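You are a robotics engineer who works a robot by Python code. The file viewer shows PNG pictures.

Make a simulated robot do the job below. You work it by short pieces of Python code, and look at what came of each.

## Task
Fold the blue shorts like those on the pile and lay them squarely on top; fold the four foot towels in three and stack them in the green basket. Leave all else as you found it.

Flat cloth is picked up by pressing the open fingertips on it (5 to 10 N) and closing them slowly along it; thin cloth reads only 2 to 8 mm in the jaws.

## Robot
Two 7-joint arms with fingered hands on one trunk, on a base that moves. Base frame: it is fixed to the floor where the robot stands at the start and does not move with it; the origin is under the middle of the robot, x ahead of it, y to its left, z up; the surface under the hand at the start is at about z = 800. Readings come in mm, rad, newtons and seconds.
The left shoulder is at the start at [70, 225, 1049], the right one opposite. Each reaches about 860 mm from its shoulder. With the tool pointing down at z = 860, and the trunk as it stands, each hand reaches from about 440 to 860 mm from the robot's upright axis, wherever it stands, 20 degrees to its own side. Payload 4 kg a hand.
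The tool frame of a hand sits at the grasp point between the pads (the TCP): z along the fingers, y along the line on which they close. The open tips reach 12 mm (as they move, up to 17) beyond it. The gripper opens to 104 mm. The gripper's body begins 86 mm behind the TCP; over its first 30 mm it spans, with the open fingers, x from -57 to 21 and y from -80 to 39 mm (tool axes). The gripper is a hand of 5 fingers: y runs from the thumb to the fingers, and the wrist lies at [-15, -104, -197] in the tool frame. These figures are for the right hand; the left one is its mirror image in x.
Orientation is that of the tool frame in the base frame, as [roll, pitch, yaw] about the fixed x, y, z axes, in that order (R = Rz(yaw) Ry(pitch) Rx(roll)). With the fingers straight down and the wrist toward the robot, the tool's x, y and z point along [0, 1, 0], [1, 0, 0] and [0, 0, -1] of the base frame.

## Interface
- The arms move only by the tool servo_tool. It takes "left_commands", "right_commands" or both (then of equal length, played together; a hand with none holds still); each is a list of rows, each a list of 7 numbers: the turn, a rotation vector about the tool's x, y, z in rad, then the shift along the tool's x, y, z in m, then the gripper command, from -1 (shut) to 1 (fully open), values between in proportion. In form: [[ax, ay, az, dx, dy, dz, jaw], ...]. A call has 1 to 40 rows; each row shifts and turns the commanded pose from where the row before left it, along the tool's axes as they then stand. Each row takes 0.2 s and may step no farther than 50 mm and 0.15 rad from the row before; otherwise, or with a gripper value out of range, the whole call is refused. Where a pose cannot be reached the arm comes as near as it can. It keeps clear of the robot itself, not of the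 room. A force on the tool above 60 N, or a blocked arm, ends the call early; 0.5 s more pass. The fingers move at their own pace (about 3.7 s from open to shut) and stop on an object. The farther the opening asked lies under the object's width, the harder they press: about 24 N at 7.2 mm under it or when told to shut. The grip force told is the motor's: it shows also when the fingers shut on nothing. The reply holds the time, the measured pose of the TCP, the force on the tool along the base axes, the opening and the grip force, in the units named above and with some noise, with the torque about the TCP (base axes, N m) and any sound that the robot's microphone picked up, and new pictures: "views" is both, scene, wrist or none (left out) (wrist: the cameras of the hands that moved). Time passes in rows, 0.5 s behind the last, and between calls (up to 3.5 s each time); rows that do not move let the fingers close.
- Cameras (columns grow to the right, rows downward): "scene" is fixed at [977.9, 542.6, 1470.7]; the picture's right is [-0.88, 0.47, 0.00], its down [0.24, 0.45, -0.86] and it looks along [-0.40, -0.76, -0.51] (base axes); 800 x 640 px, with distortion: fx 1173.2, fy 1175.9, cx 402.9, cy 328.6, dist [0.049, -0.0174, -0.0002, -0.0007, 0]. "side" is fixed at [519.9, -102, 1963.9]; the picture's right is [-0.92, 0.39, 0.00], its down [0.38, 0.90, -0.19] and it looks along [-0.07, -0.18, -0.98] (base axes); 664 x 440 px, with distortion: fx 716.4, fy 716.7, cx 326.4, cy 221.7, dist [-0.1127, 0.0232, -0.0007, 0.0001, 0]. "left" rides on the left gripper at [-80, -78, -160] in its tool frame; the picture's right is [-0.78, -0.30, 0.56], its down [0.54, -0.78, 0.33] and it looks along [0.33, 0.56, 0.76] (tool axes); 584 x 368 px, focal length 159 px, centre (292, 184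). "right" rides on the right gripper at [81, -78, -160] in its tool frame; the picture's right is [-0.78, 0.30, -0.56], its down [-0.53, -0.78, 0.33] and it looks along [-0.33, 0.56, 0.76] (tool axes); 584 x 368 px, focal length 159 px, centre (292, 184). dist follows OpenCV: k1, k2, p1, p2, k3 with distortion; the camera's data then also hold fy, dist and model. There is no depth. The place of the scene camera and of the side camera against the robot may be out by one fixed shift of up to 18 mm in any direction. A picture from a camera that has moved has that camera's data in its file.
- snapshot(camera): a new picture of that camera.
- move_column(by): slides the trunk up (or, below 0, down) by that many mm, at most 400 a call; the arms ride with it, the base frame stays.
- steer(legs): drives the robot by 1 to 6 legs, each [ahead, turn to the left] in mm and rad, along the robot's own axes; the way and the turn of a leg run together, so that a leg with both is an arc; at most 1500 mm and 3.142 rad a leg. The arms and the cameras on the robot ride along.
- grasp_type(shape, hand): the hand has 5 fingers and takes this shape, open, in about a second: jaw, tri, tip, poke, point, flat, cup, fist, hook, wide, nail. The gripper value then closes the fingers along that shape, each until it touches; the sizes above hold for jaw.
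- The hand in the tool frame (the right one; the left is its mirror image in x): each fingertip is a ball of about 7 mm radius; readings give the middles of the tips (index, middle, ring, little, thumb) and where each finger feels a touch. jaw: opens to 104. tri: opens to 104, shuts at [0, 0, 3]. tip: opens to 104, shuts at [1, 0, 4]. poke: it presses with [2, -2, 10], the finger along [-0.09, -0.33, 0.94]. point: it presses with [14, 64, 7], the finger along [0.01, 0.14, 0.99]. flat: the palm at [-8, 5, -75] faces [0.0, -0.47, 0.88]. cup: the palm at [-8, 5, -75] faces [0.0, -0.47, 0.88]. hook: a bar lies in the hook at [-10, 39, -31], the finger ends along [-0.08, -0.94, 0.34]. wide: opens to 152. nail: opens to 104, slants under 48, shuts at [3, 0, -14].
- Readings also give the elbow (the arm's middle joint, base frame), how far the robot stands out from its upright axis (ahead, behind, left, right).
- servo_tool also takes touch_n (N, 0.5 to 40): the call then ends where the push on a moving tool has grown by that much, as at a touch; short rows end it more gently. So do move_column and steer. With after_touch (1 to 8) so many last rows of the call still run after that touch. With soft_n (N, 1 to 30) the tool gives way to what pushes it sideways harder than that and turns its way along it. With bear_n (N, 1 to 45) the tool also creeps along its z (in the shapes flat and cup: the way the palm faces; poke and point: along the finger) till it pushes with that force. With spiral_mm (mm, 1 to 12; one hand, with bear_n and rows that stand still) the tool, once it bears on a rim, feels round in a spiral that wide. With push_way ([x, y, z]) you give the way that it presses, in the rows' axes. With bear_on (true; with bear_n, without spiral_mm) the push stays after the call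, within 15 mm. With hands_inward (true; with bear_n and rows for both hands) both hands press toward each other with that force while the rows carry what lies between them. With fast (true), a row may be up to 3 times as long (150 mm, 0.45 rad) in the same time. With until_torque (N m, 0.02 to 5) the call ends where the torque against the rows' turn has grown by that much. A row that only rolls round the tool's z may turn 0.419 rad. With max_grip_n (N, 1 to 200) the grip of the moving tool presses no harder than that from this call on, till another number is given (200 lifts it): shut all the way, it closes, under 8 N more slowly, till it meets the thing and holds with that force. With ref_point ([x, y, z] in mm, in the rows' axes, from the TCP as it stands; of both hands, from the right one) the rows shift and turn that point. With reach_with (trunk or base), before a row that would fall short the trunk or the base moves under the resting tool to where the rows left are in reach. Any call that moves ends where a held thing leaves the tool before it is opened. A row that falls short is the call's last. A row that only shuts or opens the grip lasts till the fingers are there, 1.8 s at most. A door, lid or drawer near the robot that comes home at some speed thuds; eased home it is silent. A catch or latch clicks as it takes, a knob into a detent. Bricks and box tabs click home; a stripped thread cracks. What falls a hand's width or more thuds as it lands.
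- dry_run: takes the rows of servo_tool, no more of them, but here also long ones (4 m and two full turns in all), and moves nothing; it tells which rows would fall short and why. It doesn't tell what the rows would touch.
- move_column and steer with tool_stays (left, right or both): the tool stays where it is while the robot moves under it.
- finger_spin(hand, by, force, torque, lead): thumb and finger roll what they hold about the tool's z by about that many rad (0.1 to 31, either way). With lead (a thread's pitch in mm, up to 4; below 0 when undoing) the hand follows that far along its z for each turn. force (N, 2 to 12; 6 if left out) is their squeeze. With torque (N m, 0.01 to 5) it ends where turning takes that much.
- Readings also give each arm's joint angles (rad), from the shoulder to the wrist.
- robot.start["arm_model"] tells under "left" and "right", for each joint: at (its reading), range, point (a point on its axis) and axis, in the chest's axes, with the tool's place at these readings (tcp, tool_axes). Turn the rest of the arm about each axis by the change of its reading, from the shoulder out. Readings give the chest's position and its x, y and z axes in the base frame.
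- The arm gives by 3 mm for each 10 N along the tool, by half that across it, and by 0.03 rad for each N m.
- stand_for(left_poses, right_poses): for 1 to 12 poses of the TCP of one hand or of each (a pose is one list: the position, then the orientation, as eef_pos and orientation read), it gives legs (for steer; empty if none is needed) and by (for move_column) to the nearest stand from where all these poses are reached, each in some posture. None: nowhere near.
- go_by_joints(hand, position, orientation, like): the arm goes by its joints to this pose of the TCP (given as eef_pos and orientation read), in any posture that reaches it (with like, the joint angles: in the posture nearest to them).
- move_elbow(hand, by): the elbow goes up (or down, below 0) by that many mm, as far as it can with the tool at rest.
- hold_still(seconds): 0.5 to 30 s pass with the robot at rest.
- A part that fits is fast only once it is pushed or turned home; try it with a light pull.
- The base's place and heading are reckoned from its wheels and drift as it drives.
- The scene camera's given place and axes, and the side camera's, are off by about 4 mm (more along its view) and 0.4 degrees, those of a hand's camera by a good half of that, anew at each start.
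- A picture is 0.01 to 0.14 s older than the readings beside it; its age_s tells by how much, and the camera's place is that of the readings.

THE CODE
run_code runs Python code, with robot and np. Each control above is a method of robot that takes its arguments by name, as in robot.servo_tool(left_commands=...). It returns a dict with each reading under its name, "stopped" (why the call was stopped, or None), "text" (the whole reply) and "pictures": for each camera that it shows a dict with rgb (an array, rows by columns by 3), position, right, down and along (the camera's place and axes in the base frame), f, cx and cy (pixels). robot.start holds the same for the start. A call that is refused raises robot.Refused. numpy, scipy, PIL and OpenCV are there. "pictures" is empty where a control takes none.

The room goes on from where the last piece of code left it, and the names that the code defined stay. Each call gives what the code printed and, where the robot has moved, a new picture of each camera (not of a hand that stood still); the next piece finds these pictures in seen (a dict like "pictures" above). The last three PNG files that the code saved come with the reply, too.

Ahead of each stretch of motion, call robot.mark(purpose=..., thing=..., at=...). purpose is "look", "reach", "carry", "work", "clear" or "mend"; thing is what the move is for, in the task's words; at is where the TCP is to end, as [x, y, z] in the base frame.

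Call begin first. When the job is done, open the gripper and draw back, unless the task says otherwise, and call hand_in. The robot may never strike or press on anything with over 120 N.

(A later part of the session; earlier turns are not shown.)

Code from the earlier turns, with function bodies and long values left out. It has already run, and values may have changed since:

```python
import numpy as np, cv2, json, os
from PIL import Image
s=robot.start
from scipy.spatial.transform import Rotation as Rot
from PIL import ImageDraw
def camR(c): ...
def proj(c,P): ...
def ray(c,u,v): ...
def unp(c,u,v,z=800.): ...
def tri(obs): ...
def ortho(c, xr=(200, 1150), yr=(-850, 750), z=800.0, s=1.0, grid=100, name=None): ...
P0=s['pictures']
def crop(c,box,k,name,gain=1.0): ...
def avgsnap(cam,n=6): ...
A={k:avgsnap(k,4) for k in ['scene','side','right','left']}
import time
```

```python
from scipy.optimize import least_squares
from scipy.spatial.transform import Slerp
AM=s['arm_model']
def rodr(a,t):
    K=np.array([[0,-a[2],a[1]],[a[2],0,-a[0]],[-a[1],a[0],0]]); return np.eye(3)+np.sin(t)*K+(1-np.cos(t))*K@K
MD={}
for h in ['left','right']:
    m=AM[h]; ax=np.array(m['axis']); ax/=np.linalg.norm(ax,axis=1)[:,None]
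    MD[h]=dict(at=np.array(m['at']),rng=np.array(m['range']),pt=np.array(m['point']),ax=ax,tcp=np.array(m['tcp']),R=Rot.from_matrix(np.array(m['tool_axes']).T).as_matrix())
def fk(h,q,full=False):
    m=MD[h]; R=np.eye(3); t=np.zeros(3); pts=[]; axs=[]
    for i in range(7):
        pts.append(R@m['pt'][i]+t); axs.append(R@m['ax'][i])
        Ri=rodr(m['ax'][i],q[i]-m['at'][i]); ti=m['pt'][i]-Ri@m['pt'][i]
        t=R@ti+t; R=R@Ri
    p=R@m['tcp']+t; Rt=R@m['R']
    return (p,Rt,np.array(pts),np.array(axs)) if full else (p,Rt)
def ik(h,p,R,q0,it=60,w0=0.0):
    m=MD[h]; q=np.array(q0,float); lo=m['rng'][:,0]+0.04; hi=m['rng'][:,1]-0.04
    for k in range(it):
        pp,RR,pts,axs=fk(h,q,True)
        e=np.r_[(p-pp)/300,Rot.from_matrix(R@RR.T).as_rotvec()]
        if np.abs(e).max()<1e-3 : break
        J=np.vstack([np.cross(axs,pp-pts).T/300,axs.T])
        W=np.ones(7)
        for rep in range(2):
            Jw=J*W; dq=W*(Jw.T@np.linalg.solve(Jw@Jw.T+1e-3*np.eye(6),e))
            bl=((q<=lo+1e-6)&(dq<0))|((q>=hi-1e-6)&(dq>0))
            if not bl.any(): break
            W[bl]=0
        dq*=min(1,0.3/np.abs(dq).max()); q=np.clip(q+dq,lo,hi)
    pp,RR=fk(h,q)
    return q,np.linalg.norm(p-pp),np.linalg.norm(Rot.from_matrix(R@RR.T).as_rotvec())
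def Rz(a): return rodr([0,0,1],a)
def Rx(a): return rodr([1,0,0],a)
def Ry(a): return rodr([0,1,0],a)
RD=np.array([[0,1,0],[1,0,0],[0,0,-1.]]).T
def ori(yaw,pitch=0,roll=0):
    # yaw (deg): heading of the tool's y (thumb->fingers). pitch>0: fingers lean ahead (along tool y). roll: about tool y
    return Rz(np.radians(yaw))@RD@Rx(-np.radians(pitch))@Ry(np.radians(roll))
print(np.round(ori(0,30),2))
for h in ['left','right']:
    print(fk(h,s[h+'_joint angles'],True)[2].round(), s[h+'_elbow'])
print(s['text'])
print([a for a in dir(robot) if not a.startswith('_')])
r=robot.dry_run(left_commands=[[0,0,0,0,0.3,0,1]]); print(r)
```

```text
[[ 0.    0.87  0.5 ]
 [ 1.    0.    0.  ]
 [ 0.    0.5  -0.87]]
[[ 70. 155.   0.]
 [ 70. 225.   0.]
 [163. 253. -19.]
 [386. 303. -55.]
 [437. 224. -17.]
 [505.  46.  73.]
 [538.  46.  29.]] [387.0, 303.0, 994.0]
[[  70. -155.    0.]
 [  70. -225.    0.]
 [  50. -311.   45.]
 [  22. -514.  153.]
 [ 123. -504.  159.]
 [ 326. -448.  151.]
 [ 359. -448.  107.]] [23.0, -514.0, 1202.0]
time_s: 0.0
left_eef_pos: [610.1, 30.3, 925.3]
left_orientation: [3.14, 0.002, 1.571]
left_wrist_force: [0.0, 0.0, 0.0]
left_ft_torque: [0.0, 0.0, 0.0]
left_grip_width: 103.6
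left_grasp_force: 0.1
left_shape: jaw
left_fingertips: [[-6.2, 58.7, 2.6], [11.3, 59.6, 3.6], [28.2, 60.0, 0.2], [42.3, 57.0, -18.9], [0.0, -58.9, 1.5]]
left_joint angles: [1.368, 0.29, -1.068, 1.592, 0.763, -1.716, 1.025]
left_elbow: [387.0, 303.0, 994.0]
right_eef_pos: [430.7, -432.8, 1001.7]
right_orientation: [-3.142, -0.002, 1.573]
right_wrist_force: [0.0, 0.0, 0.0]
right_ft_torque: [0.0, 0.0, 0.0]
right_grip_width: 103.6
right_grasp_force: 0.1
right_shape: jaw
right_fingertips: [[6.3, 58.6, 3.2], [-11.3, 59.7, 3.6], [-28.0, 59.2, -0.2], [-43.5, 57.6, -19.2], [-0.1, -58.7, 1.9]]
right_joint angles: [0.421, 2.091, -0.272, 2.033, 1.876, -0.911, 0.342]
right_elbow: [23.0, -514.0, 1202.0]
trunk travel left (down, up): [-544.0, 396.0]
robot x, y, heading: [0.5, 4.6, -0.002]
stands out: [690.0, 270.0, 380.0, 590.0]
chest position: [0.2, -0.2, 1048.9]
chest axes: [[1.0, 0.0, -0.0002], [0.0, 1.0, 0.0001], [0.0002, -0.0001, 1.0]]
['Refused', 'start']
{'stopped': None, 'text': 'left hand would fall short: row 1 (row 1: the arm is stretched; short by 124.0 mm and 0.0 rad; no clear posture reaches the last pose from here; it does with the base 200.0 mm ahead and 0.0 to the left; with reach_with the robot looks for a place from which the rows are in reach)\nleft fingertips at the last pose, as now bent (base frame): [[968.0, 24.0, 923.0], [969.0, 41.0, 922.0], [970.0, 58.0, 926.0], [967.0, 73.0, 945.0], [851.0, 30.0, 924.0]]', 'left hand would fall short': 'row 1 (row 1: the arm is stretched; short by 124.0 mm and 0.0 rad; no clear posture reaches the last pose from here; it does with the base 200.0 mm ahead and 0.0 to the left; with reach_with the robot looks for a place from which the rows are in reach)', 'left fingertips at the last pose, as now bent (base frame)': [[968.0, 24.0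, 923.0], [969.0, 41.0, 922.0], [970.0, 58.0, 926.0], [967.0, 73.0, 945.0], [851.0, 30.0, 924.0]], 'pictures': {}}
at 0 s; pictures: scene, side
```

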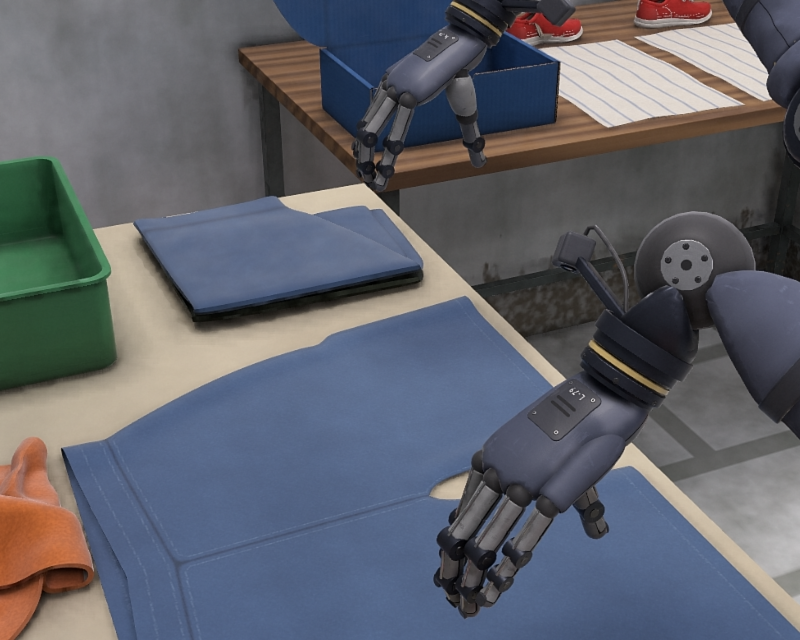

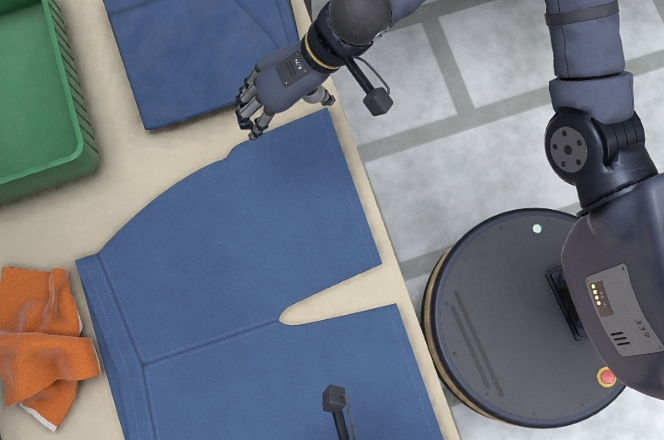

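```python
def h2(u,v): return (u/2-0.25,v/2-0.25)
obs={
'hemRo':dict(side=h2(655,215),scene=(466.5,296),right=h2(491,566)),
'hemRi':dict(side=h2(763,526),right=h2(168,407)),
'hemLi':dict(side=h2(793,607),scene=(632,466),right=h2(55,350)),
'crotch':dict(side=h2(557,638),scene=(429.5,494),right=h2(334,247),left=h2(1033,361)),
'junc':dict(side=h2(288,730),scene=(177,562),right=h2(460,165),left=h2(800,167)),
'waistR':dict(side=h2(150,521),scene=(61,447.5),right=h2(578,237)),
'waistL':dict(right=h2(368,33),left=h2(608,241)),
}
for k,o in obs.items():
    P,res=tri([(P0[c],*uv) for c,uv in o.items()])
    print(k,P.round(),res,{c:unp(P0[c],*uv,805)[:2].round().tolist() for c,uv in o.items()})
```

```text
hemRo [ 349. -493.  803.] [array([3.1, 1.1]), array([-3.5, -0.2]), array([ 0.9, -0.1])] {'side': [353.0, -496.0], 'scene': [347.0, -488.0], 'right': [348.0, -491.0]}
hemRi [ 373. -214.  815.] [array([ 2.4, -0.2]), array([ 3.8, -1.7])] {'side': [375.0, -216.0], 'right': [369.0, -208.0]}
hemLi [ 376. -141.  802.] [array([2.8, 2. ]), array([-3.6, -1.8]), array([3. , 0.8])] {'side': [379.0, -146.0], 'scene': [378.0, -134.0], 'right': [375.0, -140.0]}
crotch [ 562. -193.  801.] [array([2.5, 1.4]), array([-1.3, -1.9]), array([2. , 0.7]), array([-2. , -0.1])] {'side': [564.0, -196.0], 'scene': [564.0, -186.0], 'right': [558.0, -192.0], 'left': [560.0, -192.0]}
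junc [ 791. -210.  803.] [array([0.9, 0.4]), array([ 1.7, -2. ]), array([1.4, 1. ]), array([-2.4,  1. ])] {'side': [792.0, -211.0], 'scene': [794.0, -206.0], 'right': [789.0, -206.0], 'left': [789.0, -212.0]}
waistR [ 840. -410.  807.] [array([0.9, 2.2]), array([-0.1, -0.6]), array([0.9, 0.6])] {'side': [841.0, -414.0], 'scene': [839.0, -412.0], 'right': [842.0, -406.0]}
waistL [856. -27. 827.] [array([ 0.5, -0.8]), array([0.5, 0.9])] {'right': [884.0, -8.0], 'left': [887.0, -26.0]}
at 0 s; pictures: none, as the robot has not moved
```

```python
ST=dict(s)   # latest readings
CMD={}       # commanded poses
def rpy(o): return Rot.from_euler('xyz',o).as_matrix()
def cur(h): return np.array(ST[h+'_eef_pos'],float), rpy(ST[h+'_orientation'])
def jw(w): return float(np.clip(w/52.-1,-1,1))
def mkrows(p0,R0,poses):
    rows=[]
    for p,R,w in poses:
        rv=Rot.from_matrix(R0.T@R).as_rotvec(); d=R0.T@(np.array(p,float)-p0)/1000
        rows.append([*map(float,rv),*map(float,d),jw(w)]); p0,R0=np.array(p,float),R
    return rows
def dry(L=None,R=None,verbose=False):
    kw={}
    if L: kw['left_commands']=mkrows(*cur('left'),L)
    if R: kw['right_commands']=mkrows(*cur('right'),R)
    r=robot.dry_run(**kw)
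    t='\n'.join(l for l in r['text'].split('\n') if verbose or 'fingertips' not in l)
    return t
t0=time.time()
print(dry(L=[((480,400,1000),ori(40),50),((440,760,900),ori(40),50)],R=[((450,0,1000),ori(40),50),((330,355,900),ori(40),50)],verbose=True),time.time()-t0)
```

```text
right hand would fall short: row 2 (row 2: the arm would meet the robot's body; short by 73.0 mm and 0.0 rad; no clear posture reaches the last pose from here; with reach_with the robot looks for a place from which the rows are in reach)
left fingertips at the last pose, as now bent (base frame): [[489.0, 793.0, 898.0], [479.0, 807.0, 897.0], [469.0, 820.0, 901.0], [457.0, 830.0, 920.0], [395.0, 723.0, 899.0]]
right fingertips at the last pose, as now bent (base frame): [[371.0, 397.0, 897.0], [383.0, 385.0, 896.0], [394.0, 372.0, 900.0], [402.0, 359.0, 919.0], [285.0, 317.0, 898.0]] 0.44365477561950684
at 0 s; pictures: scene, side
```

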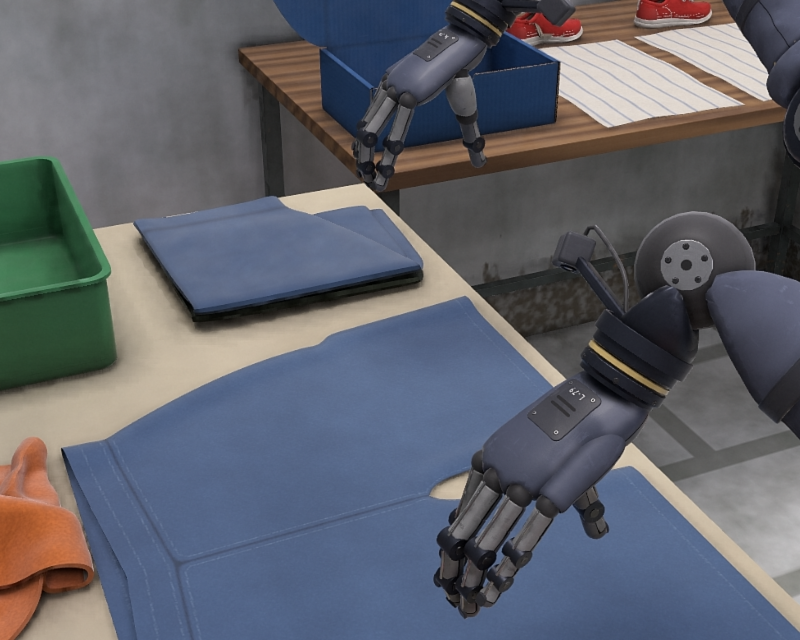

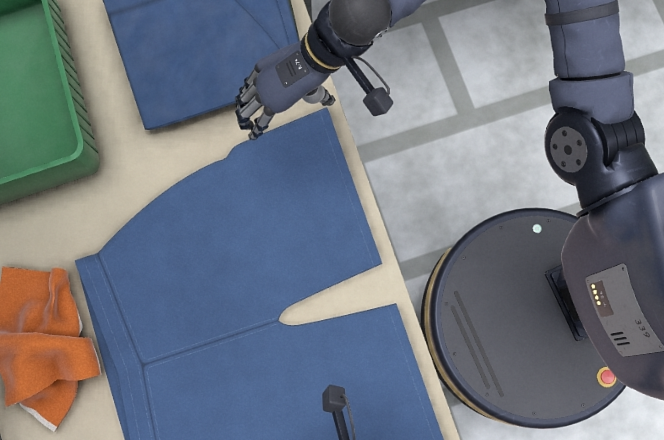

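```python
def okrows(t,h):
    import re
    for l in t.split('\n'):
        if l.startswith(h+' hand would fall short'):
            return l
    return None
t0=time.time()
park=[((300,600,1100),ori(40),50)]*3
for yaw in [0,45,90]:
    print('yaw',yaw)
    for x in [650,600,550,500,450,400,350,300,250]:
        line=''
        for y in [0,80,160,220,280,340,400]:
            t=dry(L=park,R=[((520,-50,950),ori(yaw/2+10),50),((x,y,880),ori(yaw),50),((x,y,815),ori(yaw),50)])
            l=okrows(t,'right')
            line+= ' .' if l is None else (' b' if 'body' in l else (' s' if 'stretched' in l else ' j'))
        print(x,line)
print(time.time()-t0)
```

```text
yaw 0
650  . . . b b b j
600  . . . b j b b
550  . . . . j b b
500  . . . . b b b
450  . . . . b b b
400  . . . . b b b
350  . . . b b b b
300  . . . b b b b
250  j b b b b b b
yaw 45
650  . . . b b j b
600  . . . . b b b
550  . . . . . b b
500  . . . . . b b
450  . . . . . b b
400  . . . . . b b
350  . . . . . b b
300  j . . . b b b
250  j . . . b b b
yaw 90
650  . . s s s b s
600  . . . s s b j
550  . . . . b b j
500  . . . . . b b
450  . . . . . b b
400  . . . . . b b
350  . . . . . b b
300  . . . . . b b
250  j . . . . b b
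68.49068880081177
at 0 s; pictures: scene, side
```

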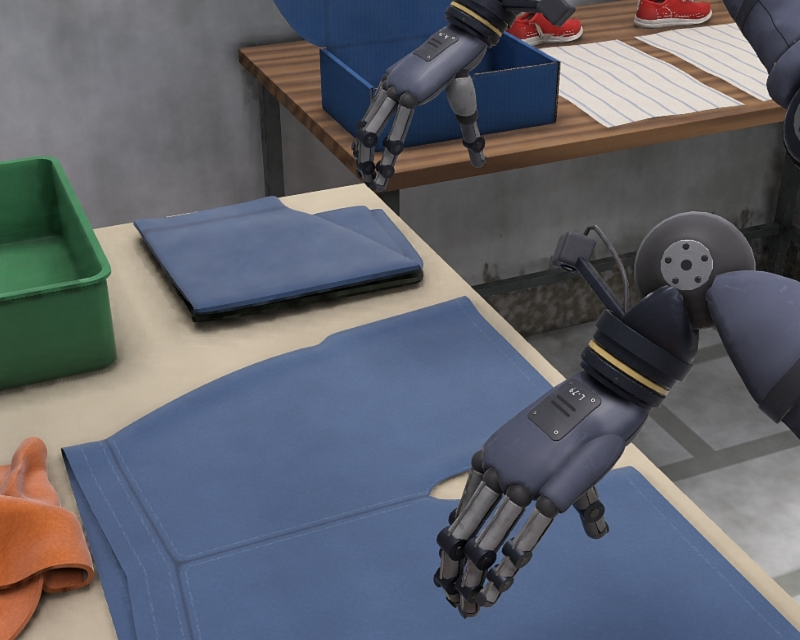

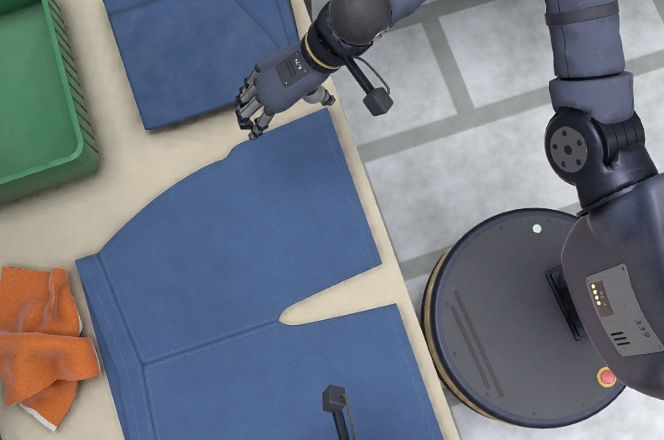

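```python
TA=np.radians(-4.45)            # table frame: u along the shorts' centre line, v to the left
RT=Rz(TA)
def T2W(u,v,z): return RT@np.array([u,v,z],float)
def W2T(p): return RT.T@np.array(p,float)
def oriT(yaw,pitch=0,roll=0,flip=0): return RT@Rx(np.radians(flip))@ori(yaw,pitch,roll)
for k,p in dict(junc=(791,-210,0),crotch=(562,-193,0),wR=(840,-410,0),hRo=(349,-492,0),hRi=(372,-211,0),hLi=(376,-141,0),e1=(370,90,0),e2=(310,-700,0)).items(): print(k,W2T(p).round())
def rel(base,p,R):
    # base=(u,v,heading deg in the table frame) -> pose as the robot would see it from the origin
    b=T2W(base[0],base[1],0); Rb=RT@Rz(np.radians(base[2]))
    return Rb.T@(np.array(p)-b), Rb.T@R
def arc(base,d,dth):
    th=np.radians(base[2]); a=np.radians(dth)
    c=d*(np.sinc(a/2/np.pi)); return (base[0]+c*np.cos(th+a/2),base[1]+c*np.sin(th+a/2),base[2]+dth)
VC=-148
def fold1(t,yl,yr,fl,fr):
    a=np.pi*t
    L=(T2W(832-8*np.sin(a),VC-178*np.cos(a),812+165*np.sin(a)),oriT(yl,flip=-fl*t))
    R=(T2W(422+12*np.sin(a),VC-296*np.cos(a),812+265*np.sin(a)),oriT(yr,flip=-fr*t))
    return L,R
print(np.round(oriT(0,flip=-45)[:,2],2))
def test(b0,d,dth,yl,yr,fl,fr,tm=0.5):
    b1=arc(b0,d,dth); L=[((520,200,1000),ori(0),50)];R=[((550,-200,1000),ori(10),50)]
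    seq=[(b0,0),(b0,tm/2),(b0,tm),(arc(b0,d/2,dth/2),tm),(b1,tm),(b1,tm+(1-tm)/3),(b1,tm+(1-tm)*2/3),(b1,1)]
    for b,t in seq:
        l,r=fold1(t,yl,yr,fl,fr); L.append((*rel(b,*l),50)); R.append((*rel(b,*r),50))
    print(b0,np.round(b1),yl,yr,fl,fr,tm,'\n  ',dry(L,R)[:900])
test((80,100,-60),-280,12,-55,0,40,35)
test((80,100,-60),-280,12,-55,-40,40,20)
test((80,100,-62),-320,14,-55,20,40,45,0.55)
```

```text
junc [ 805. -148.    0.]
crotch [ 575. -149.    0.]
wR [ 869. -344.    0.]
hRo [ 386. -463.    0.]
hRi [ 387. -182.    0.]
hLi [ 386. -111.    0.]
e1 [362. 118.   0.]
e2 [ 363. -674.    0.]
[-0.05 -0.7  -0.71]
(80, 100, -60) [-84. 326. -48.] -55 0 40 35 0.5 
   left hand would fall short: row 6, 7, 8, 9 (row 6: the arm is stretched; short by 179.0 mm and 0.087 rad; no clear posture reaches the last pose from here; it does with the base 200.0 mm ahead and 0.0 to the left; with reach_with the robot looks for a place from which the rows are in reach)
right hand would fall short: row 9 (row 9: the arm would meet the robot's body; short by 101.0 mm and 0.07 rad; no clear posture reaches the last pose from here; it does with the tool turned by [0.244, 0.035, 0.105] rad about the base axes; with reach_with the robot looks for a place from which the rows are in reach)
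(80, 100, -60) [-84. 326. -48.] -55 -40 40 20 0.5 
   left hand would fall short: row 6, 7, 8, 9 (row 6: the arm is stretched; short by 179.0 mm and 0.087 rad; no clear posture reaches the last pose from here; it does with the base 200.0 mm ahead and 0.0 to the left; with reach_with the robot looks for a place from which the rows are in reach)
right hand would fall short: row 8, 9 (row 8: the arm would meet the robot's body; short by 53.0 mm and 0.017 rad; no clear posture reaches the last pose from here; it does with the tool turned by [0.506, 0.087, 0.122] rad about the base axes; with reach_with the robot looks for a place from which the rows are in reach)
(80, 100, -62) [-103.  361.  -48.] -55 20 40 45 0.55 
   left hand would fall short: row 6, 7, 8, 9 (row 6: the arm is stretched; short by 205.0 mm and 0.105 rad; no clear posture reaches the last pose from here; it does with the base 200.0 mm ahead and 0.0 to the left; with reach_with the robot looks for a place from which the rows are in reach)
right hand would fall short: row 6, 9 (row 6: the arm would meet the robot's body; short by 11.0 mm and 0.0 rad; no clear posture reaches the last pose from here; it does with the tool turned by [0.192, -0.052, 0.175] rad about the base axes; with reach_with the robot looks for a place from which the rows are in reach)
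at 0 s; pictures: scene, side
```

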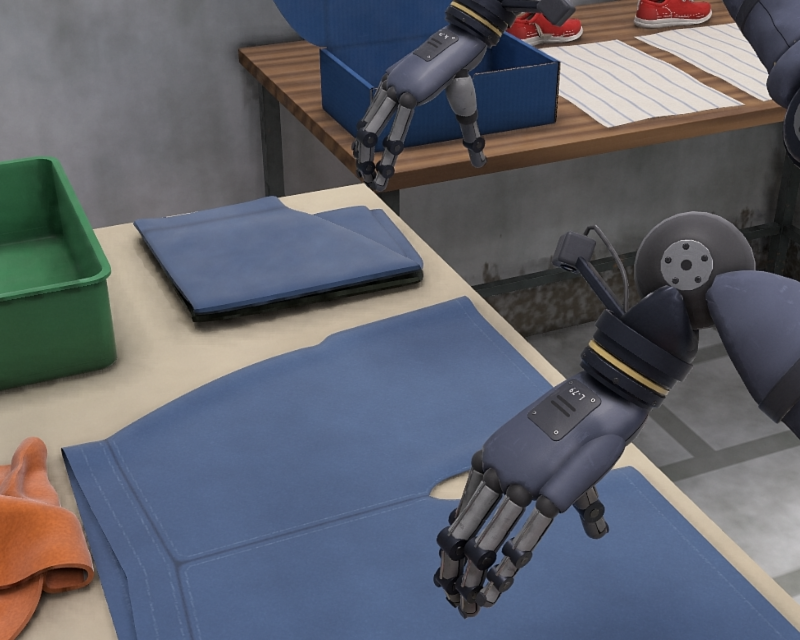

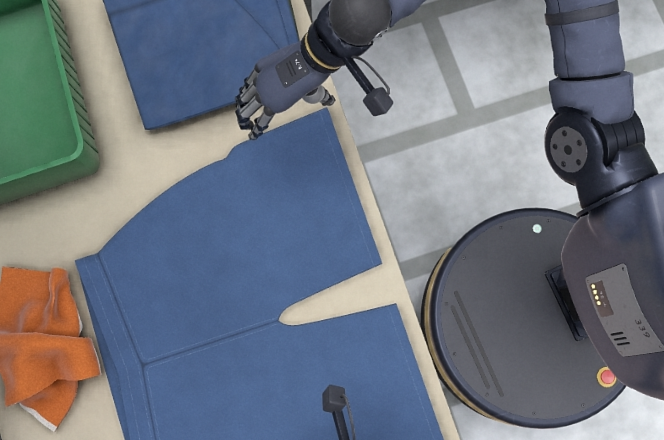

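```python
from scipy.interpolate import PchipInterpolator, CubicSpline
GW={'left':104.,'right':104.}
def upd(r):
    for k,v in r.items():
        if k!='pictures': ST[k]=v
    return r
def show(r,hands=('left','right')):
    out=f"t={r.get('time_s')} stopped={r.get('stopped')}"
    for h in hands:
        if h+'_eef_pos' in r:
            out+=f"\n {h}: T{np.round(W2T(r[h+'_eef_pos']),1).tolist()} F={r.get(h+'_wrist_force')} w={r.get(h+'_grip_width')} g={r.get(h+'_grasp_force')} elbowT={np.round(W2T(r[h+'_elbow'])).tolist()}"
    known=('time_s','stopped','text','pictures','trunk travel left (down, up)','stands out','chest position','chest axes','robot x, y, heading')
    suf=('eef_pos','orientation','wrist_force','ft_torque','grip_width','grasp_force','shape','fingertips','joint angles','elbow')
    for k,v in r.items():
        if k not in known and not any(k==h+'_'+x for h in('left','right') for x in suf): out+=f"\n  {k}: {v}"
    print(out)
def plan(L=None,R=None,v=40.,wv=0.12,n=None,ease=True,lin=False):
    # waypoints (p,R,width); equal counts for both hands; returns dense poses
    H={h:w for h,w in (('left',L),('right',R)) if w}
    K=len(next(iter(H.values())))
    full={}
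    for h,w in H.items():
        assert len(w)==K
        p,Rm=cur(h); f=[(p,Rm,GW[h])]
        for a in w:
            f.append((np.array(a[0],float) if a[0] is not None else f[-1][0], a[1] if a[1] is not None else f[-1][1], a[2] if len(a)>2 and a[2] is not None else f[-1][2]))
        full[h]=f
    seg=np.array([max(max(np.linalg.norm(f[i+1][0]-f[i][0])/v,np.linalg.norm(Rot.from_matrix(f[i][1].T@f[i+1][1]).as_rotvec())/wv,0.05) for f in full.values()) for i in range(K)])
    T=np.r_[0,np.cumsum(seg)]
    N=n or int(np.ceil(T[-1]+(2 if ease else 0)))
    while True:
        sp=np.ones(N)
        if ease and N>=5: sp[[0,-1]]=0.35; sp[[1,-2]]=0.75
        tt=np.clip(np.cumsum(sp)/sp.sum()*T[-1],0,T[-1])
        out={}
        for h,f in full.items():
            Pp=np.array([a[0] for a in f])
            pp=PchipInterpolator(T,Pp)(tt) if (K>1 and not lin) else np.stack([np.interp(tt,T,Pp[:,j]) for j in range(3)],1)
            RR=Slerp(T,Rot.from_matrix([a[1] for a in f]))(tt).as_matrix()
            ww=np.interp(tt,T,[a[2] for a in f])
            out[h]=list(zip(pp,RR,ww))
        rows={h:np.array(mkrows(*cur(h),o)) for h,o in out.items()}
        if all(np.linalg.norm(r[:,3:6],axis=1).max()<0.0495 and np.linalg.norm(r[:,:3],axis=1).max()<0.148 for r in rows.values()): break
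        N+=1
    return out,rows
def go(L=None,R=None,v=40.,wv=0.12,n=None,ease=True,lin=False,check=True,quiet=False,**kw):
    out,rows=plan(L,R,v,wv,n,ease,lin)
    N=len(next(iter(rows.values())))
    if check:
        idx=list(range(N)) if N<=40 else sorted(set(np.linspace(0,N-1,40).round().astype(int)))
        t=dry(**{('L' if h=='left' else 'R'):[o[i] for i in idx] for h,o in out.items()})
        if 'fall short' in t: print('NOT RUN:',t[:900]); raise RuntimeError('dry run fails')
    t0=time.time()
    nch=int(np.ceil(N/40)); cuts=np.linspace(0,N,nch+1).round().astype(int)
    for a,b in zip(cuts[:-1],cuts[1:]):
        r=upd(robot.servo_tool(**{h+'_commands':x[a:b].tolist() for h,x in rows.items()},**kw))
        if r['stopped']: break
    for h,o in out.items(): GW[h]=o[-1][2]
    if not quiet:
        print(f'rows {N}, wall {time.time()-t0:.0f}s; err',{h:np.round(W2T(cur(h)[0]-o[-1][0]),1).tolist() for h,o in out.items()}); show(r,tuple(out))
    return r
robot.mark(purpose='reach',thing='blue shorts',at=[580,260,1020])
r=go(L=[((580,260,1020),ori(15),70)],R=[((540,-130,1000),ori(35),70)])
print(r['left_fingertips'],r['right_fingertips'],r['chest position'])
```

```text
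rows 11, wall 4s; err {'left': [0.2, 0.0, -0.2], 'right': [-0.3, 0.2, 0.2]}
t=2.9 stopped=None
 left: T[558.3, 304.2, 1019.8] F=[-1.1, -2.9, 0.8] w=70.8 g=0.1 elbowT=[274.0, 475.0, 1050.0]
 right: T[548.1, -87.5, 1000.2] F=[-0.5, -0.3, -0.8] w=68.0 g=0.2 elbowT=[281.0, -402.0, 1244.0]
  left joints allow a turn about the tool's z of: [2.269, -1.92]
  right joints allow a turn about the tool's z of: [1.047, -1.222]
[[-5.9, 41.9, 3.7], [10.2, 41.3, 4.4], [27.4, 42.7, -0.2], [42.9, 44.6, -13.1], [0.3, -42.8, 3.5]] [[6.0, 41.1, 3.8], [-11.2, 40.3, 4.0], [-28.0, 42.9, 0.0], [-43.4, 44.8, -12.5], [-0.3, -39.1, 4.4]] [0.2, -0.1, 1049.2]
at 3 s; pictures: scene, right, left, side
```

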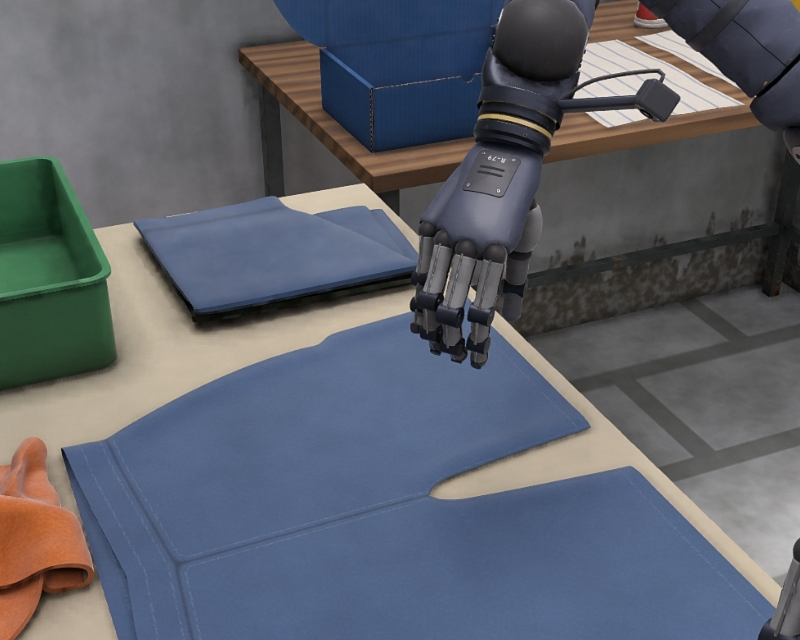

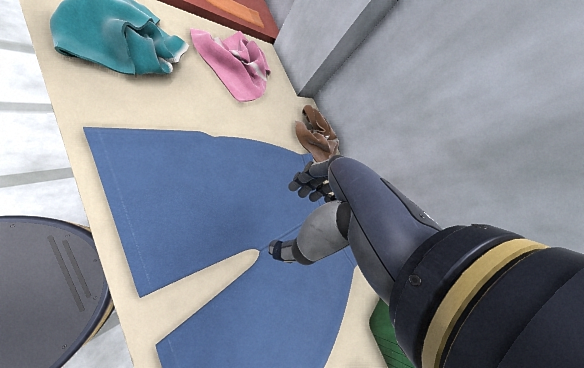

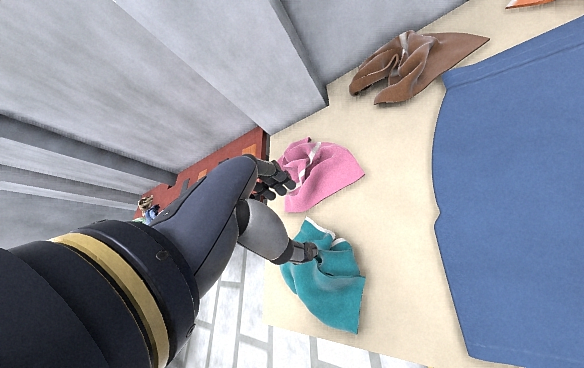

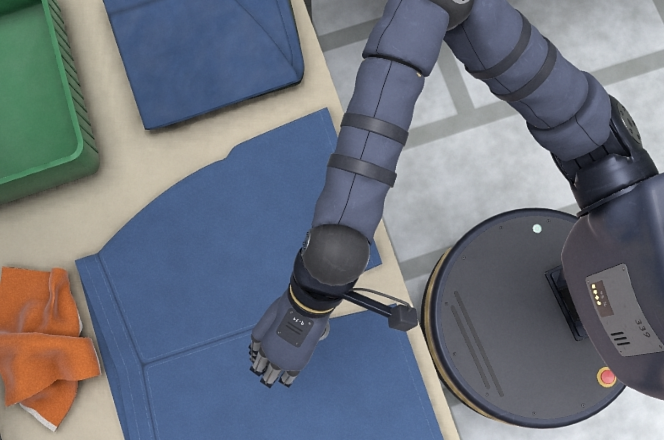

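```python
OFF={'scene':np.zeros(3),'side':np.zeros(3)}
def orthoT(c,ur=(300,1120),vr=(-850,620),z=803.,s=1.0,grid=100,name=None,gain=1.0,marks=None):
    xs=np.arange(ur[1],ur[0],-1/s); ys=np.arange(vr[1],vr[0],-1/s)
    X,Y=np.meshgrid(xs,ys,indexing='ij')
    uv=proj(c,np.stack([X,Y,np.full_like(X,z)],-1)@RT.T).astype(np.float32)
    im=cv2.remap(c['rgb'],uv[...,0],uv[...,1],cv2.INTER_CUBIC)
    im=Image.fromarray(np.clip(im*gain,0,255).astype(np.uint8))
    d=ImageDraw.Draw(im,'RGBA')
    if grid:
        for x in range(int(np.ceil(ur[0]/grid)*grid),int(ur[1])+1,grid):
            r=(ur[1]-x)*s; d.line([(0,r),(im.width,r)],fill=(255,255,0,70)); d.text((2,r+1),str(x),fill=(255,0,0,255))
        for y in range(int(np.ceil(vr[0]/grid)*grid),int(vr[1])+1,grid):
            r=(vr[1]-y)*s; d.line([(r,0),(r,im.height)],fill=(255,255,0,70)); d.text((r+2,2),str(y),fill=(255,0,0,255))
    for m in marks or []:
        a,b=(vr[1]-m[1])*s,(ur[1]-m[0])*s; d.ellipse([a-3,b-3,a+3,b+3],outline=(255,0,0,255))
    if name: im.save(f'/tmp/{name}.png')
    return im
def unpT(c,u,v,z=803.): return W2T(unp(c,u,v,z))
P1=dict(seen)
orthoT(P1['left'],vr=(-400,620),name='c1'); orthoT(P1['right'],vr=(-400,620),name='c2')
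orthoT(P1['side'],ur=(300,720),vr=(-850,-450),z=822,s=2,grid=50,name='c3',gain=1.3)
for z in (900,1000,1100,1200): print(z,unp(P1['side'],562,250,z).round(),unp(P1['side'],568,300,z).round())
for z in (200,250,300): print(z,unp(P1['side'],545,272,z).round(),unp(P1['side'],577,340,z).round(),unp(P1['side'],425,320,z).round(),unp(P1['side'],540,209,z).round(),unp(P1['side'],530,427,z).round())
```

```text
900 [ 125. -117.  900.] [150. -45. 900.]
1000 [ 162. -116. 1000.] [ 185.  -50. 1000.]
1100 [ 199. -114. 1100.] [ 220.  -56. 1100.]
1200 [ 236. -113. 1200.] [ 254.  -61. 1200.]
200 [-70. -94. 200.] [-71.  91. 200.] [ 257. -103.  200.] [-129. -244.  200.] [127. 233. 200.]
250 [-53. -94. 250.] [-54.  85. 250.] [ 264. -103.  250.] [-110. -240.  250.] [138. 224. 250.]
300 [-36. -94. 300.] [-37.  80. 300.] [ 272. -103.  300.] [ -92. -236.  300.] [149. 214. 300.]
at 3 s; pictures: c1.png, c2.png, c3.png
```

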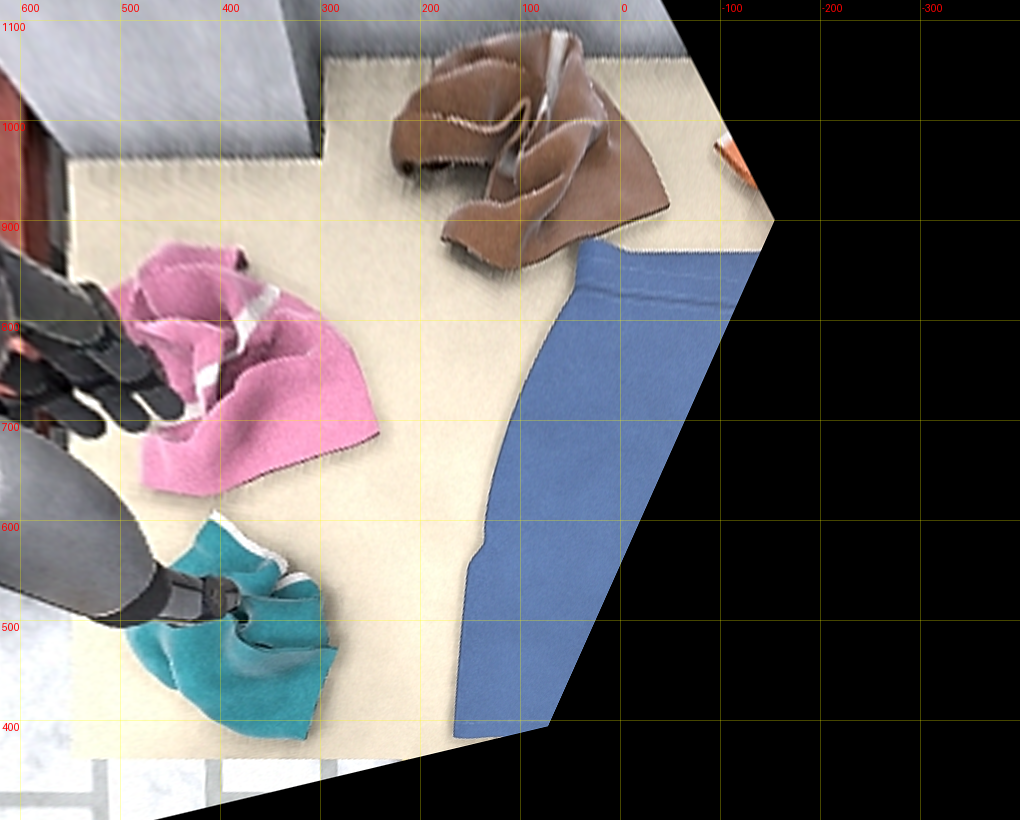

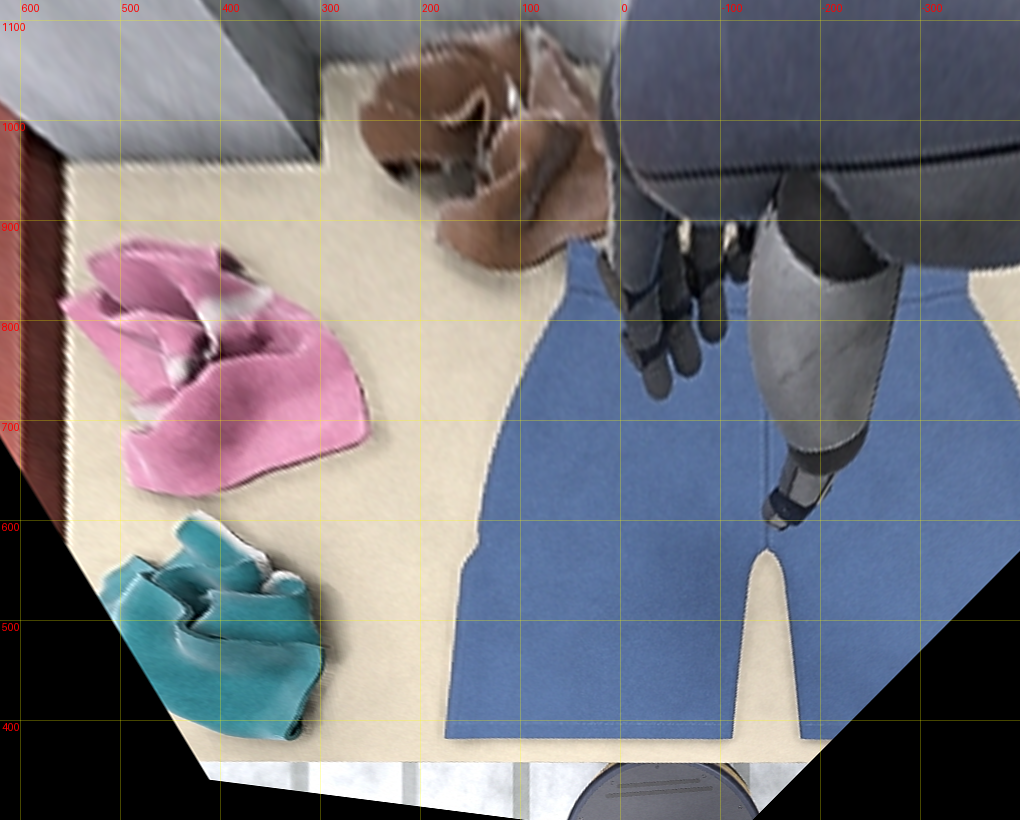

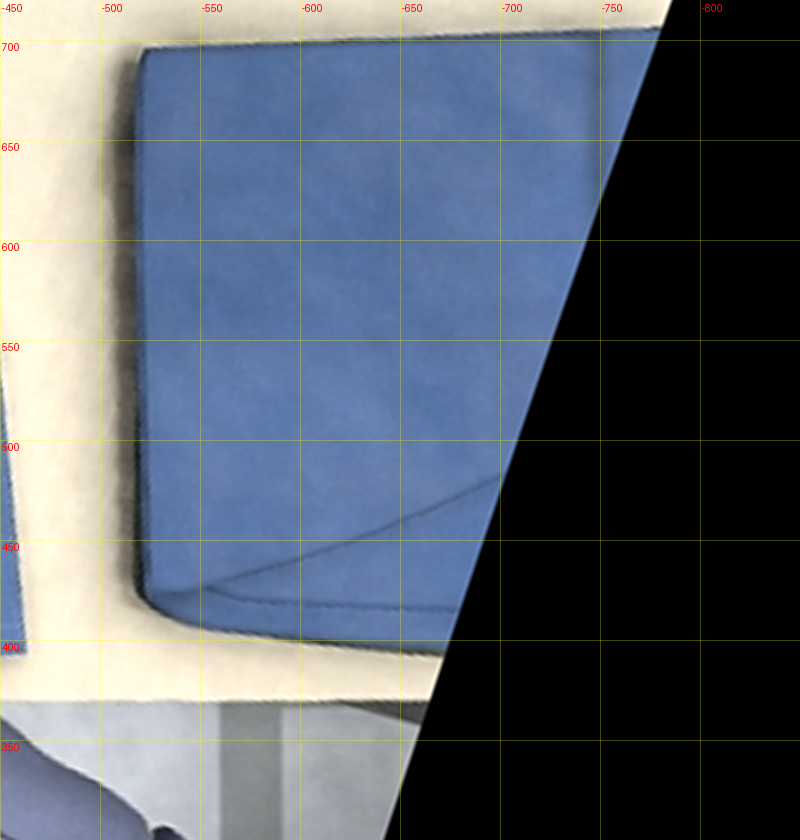

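```python
def farpose(t,yl=-48,pl=35):
    a=np.pi*t
    return T2W(832-8*np.sin(a),VC-178*np.cos(a),812+160*np.sin(a)),oriT(yl,pl*min(1,t*1.3))
def nearpose(t,yr=-5,fr=20,pr=0):
    a=np.pi*t
    return T2W(422+14*np.sin(a),VC-296*np.cos(a),812+255*np.sin(a)),oriT(yr,pr*t,flip=-fr*t)
def test(b0,d,dth,yl,pl,yr,fr,pr,tn=0.5,tf=0.62):
    b1=arc(b0,d,dth); L=[];R=[]
    seq=[(b0,0,0),(b0,tn/2,tf/2),(b0,tn,tf),(arc(b0,d/2,dth/2),tn,tf),(b1,tn,tf)]+[(b1,tn+(1-tn)*k,tf+(1-tf)*k) for k in (.33,.67,1)]
    for b,t1,t2 in seq:
        L.append((*rel(b,*farpose(t2,yl,pl)),50)); R.append((*rel(b,*nearpose(t1,yr,fr,pr)),50))
    import re
    t=dry(L,R)
    print(b0,np.round(b1),yl,pl,yr,fr,pr,'\n  ',' | '.join(l[:130] for l in t.split('\n')))
test((80,130,-72),-190,20,-48,35,-5,0,0)
test((80,130,-72),-190,20,-48,35,10,20,0)
test((80,130,-72),-220,22,-48,35,10,30,0)
test((80,130,-72),-220,25,-55,35,15,35,-10)
test((80,100,-68),-220,22,-48,35,0,20,0)
test((80,100,-65),-240,20,-48,35,0,20,0,0.55,0.68)
```

```text
(80, 130, -72) [ -9. 297. -52.] -48 35 -5 0 0 
   right hand would fall short: row 1, 2, 3, 4, 5, 6, 7, 8 (row 1: joint 1, 2 at its end (1 is at the shoulder); short by 250.0 mm an
(80, 130, -72) [ -9. 297. -52.] -48 35 10 20 0 
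   right hand would fall short: row 1, 2, 3, 4, 5, 6, 7, 8 (row 1: joint 1, 2 at its end (1 is at the shoulder); short by 250.0 mm an
(80, 130, -72) [-26. 321. -50.] -48 35 10 30 0 
   right hand would fall short: row 1, 2, 3, 4, 5, 6, 7, 8 (row 1: joint 1, 2 at its end (1 is at the shoulder); short by 250.0 mm an
(80, 130, -72) [-31. 318. -47.] -55 35 15 35 -10 
   left hand would fall short: row 5 (row 5: the arm is stretched; short by 11.0 mm and 0.017 rad; another posture of the arm reaches | right hand would fall short: row 1, 2, 3, 4, 5, 6, 7, 8 (row 1: joint 1, 2 at its end (1 is at the shoulder); short by 251.0 mm an
(80, 100, -68) [-39. 283. -46.] -48 35 0 20 0 
   right hand would fall short: row 1, 2, 3, 4, 5, 6, 7, 8 (row 1: joint 1, 2 at its end (1 is at the shoulder); short by 212.0 mm an
(80, 100, -65) [-57. 296. -45.] -48 35 0 20 0 
   right hand would fall short: row 1, 2, 3, 4, 5, 6, 7, 8 (row 1: joint 1, 2 at its end (1 is at the shoulder); short by 188.0 mm an
at 3 s; pictures: scene, side
```

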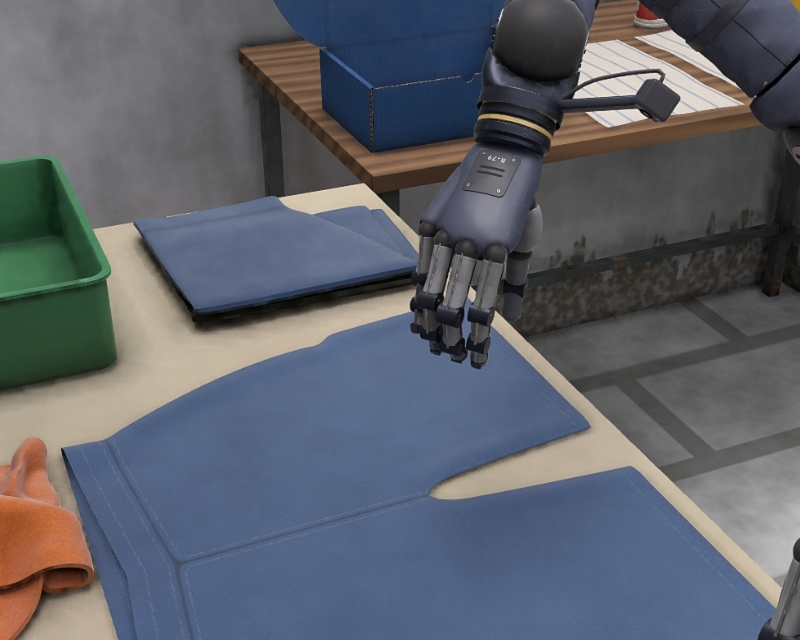

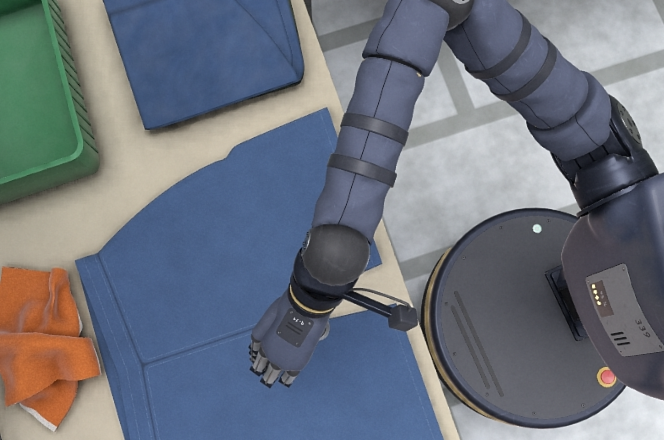

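```python
print(ST['left_joint angles'],ST['right_joint angles'])
qL=np.array(s['left_joint angles'])
print(fk('right',qL)[0].round(),fk('left',qL)[0].round(),fk('right',qL)[1].round(2))
CH=np.array([0,0,1049.])
def ikw(h,p,R,q0,ch=None): return ik(h,np.array(p)-(CH if ch is None else ch),R,q0,it=150)
for q0 in ([1.4,0.3,-1.07,1.6,0.76,-1.7,1.0],[1.6,0.5,-1.4,1.4,1.2,-1.5,1.0],[1.9,0.5,-1.7,1.4,1.5,-1.2,1.0]):
    for p,R in [((600,60,950),ori(55)),rel((80,130,-72),*nearpose(0))]:
        q,ep,er=ikw('right',p,R,q0); print(np.round(p),q.round(2),round(ep,1),round(er,3),(fk('right',q,True)[2][3]+CH).round())
```

```text
[1.527, 0.808, -0.972, 1.761, 1.028, -1.826, 0.972] [-0.695, 2.452, 0.881, 1.841, 1.96, -0.761, 0.361]
[ 609.  -30. -124.] [ 610.   31. -124.] [[-0.  1. -0.]
 [ 1.  0.  0.]
 [ 0. -0. -1.]]
[600  60 950] [ 1.43  0.18 -1.02  1.33  1.23 -1.39  0.08] 0.2 0.0 [ 396. -266. 1013.]
[652. 148. 812.] [ 1.34 -0.17 -1.11  0.66  1.32 -1.1  -0.48] 0.0 0.0 [ 386. -151.  985.]
[600  60 950] [ 1.59  0.25 -1.29  1.33  1.44 -1.21  0.12] 0.1 0.0 [ 394. -287. 1061.]
[652. 148. 812.] [ 1.41 -0.14 -1.32  0.66  1.53 -1.02 -0.46] 0.3 0.0 [ 390. -158. 1003.]
[600  60 950] [ 1.77  0.27 -1.57  1.33  1.67 -1.03  0.13] 0.0 0.0 [ 386. -295. 1114.]
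[652. 148. 812.] [ 1.49 -0.13 -1.54  0.66  1.76 -0.94 -0.47] 0.3 0.0 [ 393. -161. 1023.]
at 3 s; pictures: none, as the robot has not moved
```

```python
for z in (700,750,800): print(z,unp(P1['scene'],375,177,z).round(),unp(P1['scene'],785,108,z).round())
def torpy(R): return Rot.from_matrix(R).as_euler('xyz').tolist()
p,R=(600,-60,1000),ori(50)
q,ep,er=ikw('right',p,R,[1.59,0.25,-1.29,1.33,1.44,-1.21,0.12]); print(q.round(2),ep)
robot.mark(purpose='reach',thing='blue shorts',at=list(p))
r=upd(robot.go_by_joints(hand='right',position=list(p),orientation=torpy(R),like=q.tolist())); show(r); print(r['right_joint angles'])
r=upd(robot.steer(legs=[[0,-1.33]])); show(r); print(r['robot x, y, heading'],r['chest position'],r['chest axes'])
```

```text
700 [  174. -1071.   700.] [-654. -998.  700.]
750 [ 226. -967.  750.] [-548. -898.  750.]
800 [ 279. -862.  800.] [-442. -798.  800.]
[ 1.64  0.52 -1.21  1.46  1.54 -1.32  0.08] 0.0026489895263745243
t=7.8 stopped=None
 left: T[558.4, 303.9, 1019.8] F=[-0.8, -1.6, 1.0] w=70.8 g=0.1 elbowT=[276.0, 474.0, 1047.0]
 right: T[602.8, -13.3, 999.9] F=[-0.6, -0.8, -0.7] w=68.0 g=0.1 elbowT=[393.0, -343.0, 1072.0]
[1.641, 0.517, -1.196, 1.463, 1.534, -1.337, 0.086]
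t=11.6 stopped=None
 left: T[419.6, -478.1, 1019.7] F=[-2.4, 1.3, 0.4] w=70.8 g=0.1 elbowT=[522.0, -165.0, 1047.0]
 right: T[119.8, -591.0, 1000.1] F=[-0.3, 1.0, 0.6] w=68.0 g=0.1 elbowT=[-246.0, -458.0, 1072.0]
[-4.8, -3.5, -1.353] [0.5, -0.1, 1043.6] [[0.2194, -0.9756, -0.0002], [0.9756, 0.2194, -0.0003], [0.0004, -0.0001, 1.0]]
at 12 s; pictures: scene, right, left, side
```

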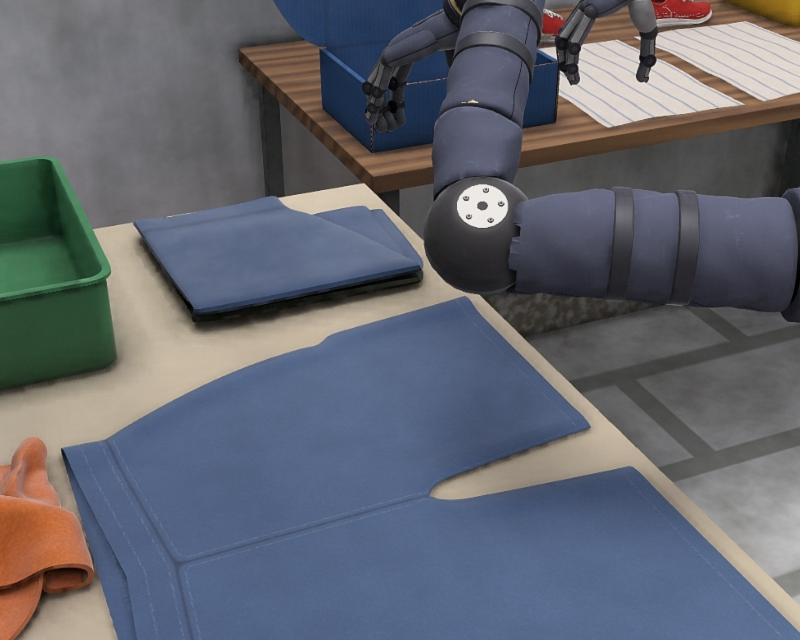

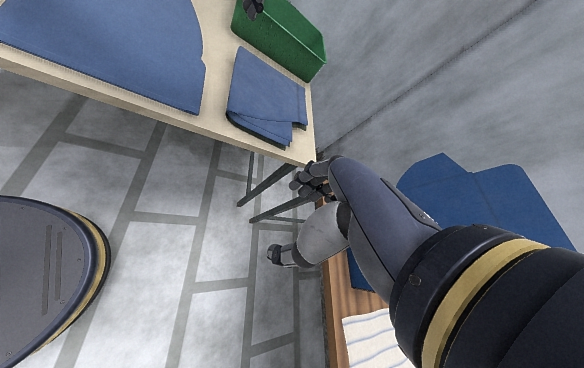

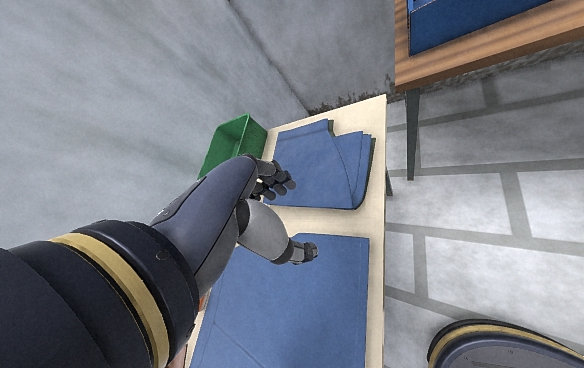

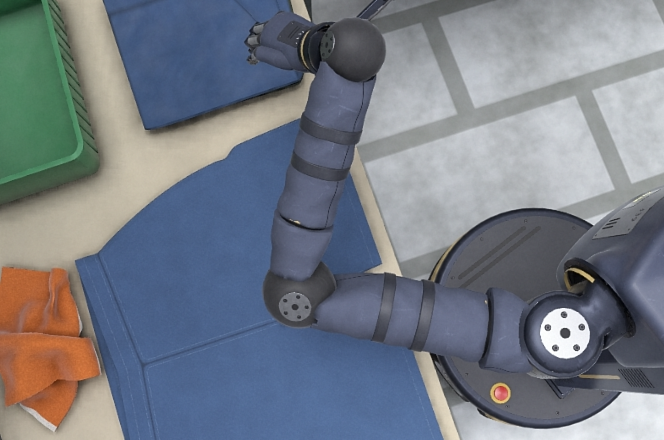

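```python
def base_now():
    c=np.array(ST['chest position'],float); a=np.array(ST['chest axes'])[0]
    t=W2T(c); return (t[0],t[1],np.degrees(np.arctan2(a[1],a[0])-TA))
def rel(base,p,R):
    b=T2W(base[0],base[1],0); Rb=RT@Rz(np.radians(base[2]))
    n=base_now(); bn=T2W(n[0],n[1],0); Rn=RT@Rz(np.radians(n[2]))
    return bn+Rn@Rb.T@(np.array(p)-b), Rn@Rb.T@R
print(base_now())
P2=dict(seen)
test((115,160,-68),-170,18,-48,35,-15,0,0)
test((115,160,-68),-200,18,-48,35,-10,20,0)
test((115,160,-68),-220,20,-52,35,0,30,0)
test((115,160,-68),-220,20,-55,40,10,40,0,0.52,0.66)
test((115,140,-65),-230,17,-55,40,10,40,0,0.52,0.66)
test((115,140,-65),-230,17,-55,40,-20,25,0,0.52,0.66)
```

```text
(np.float64(0.506251620449061), np.float64(-0.060903996524857895), np.float64(-72.87576553348568))
(115, 160, -68) [ 28. 305. -50.] -48 35 -15 0 0 
   every row is in reach
(115, 160, -68) [ 12. 331. -50.] -48 35 -10 20 0 
   every row is in reach
(115, 160, -68) [ -1. 346. -48.] -52 35 0 30 0 
   every row is in reach
(115, 160, -68) [ -1. 346. -48.] -55 40 10 40 0 
   every row is in reach
(115, 140, -65) [-11. 331. -48.] -55 40 10 40 0 
   every row is in reach
(115, 140, -65) [-11. 331. -48.] -55 40 -20 25 0 
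   every row is in reach
at 12 s; pictures: scene, side
```

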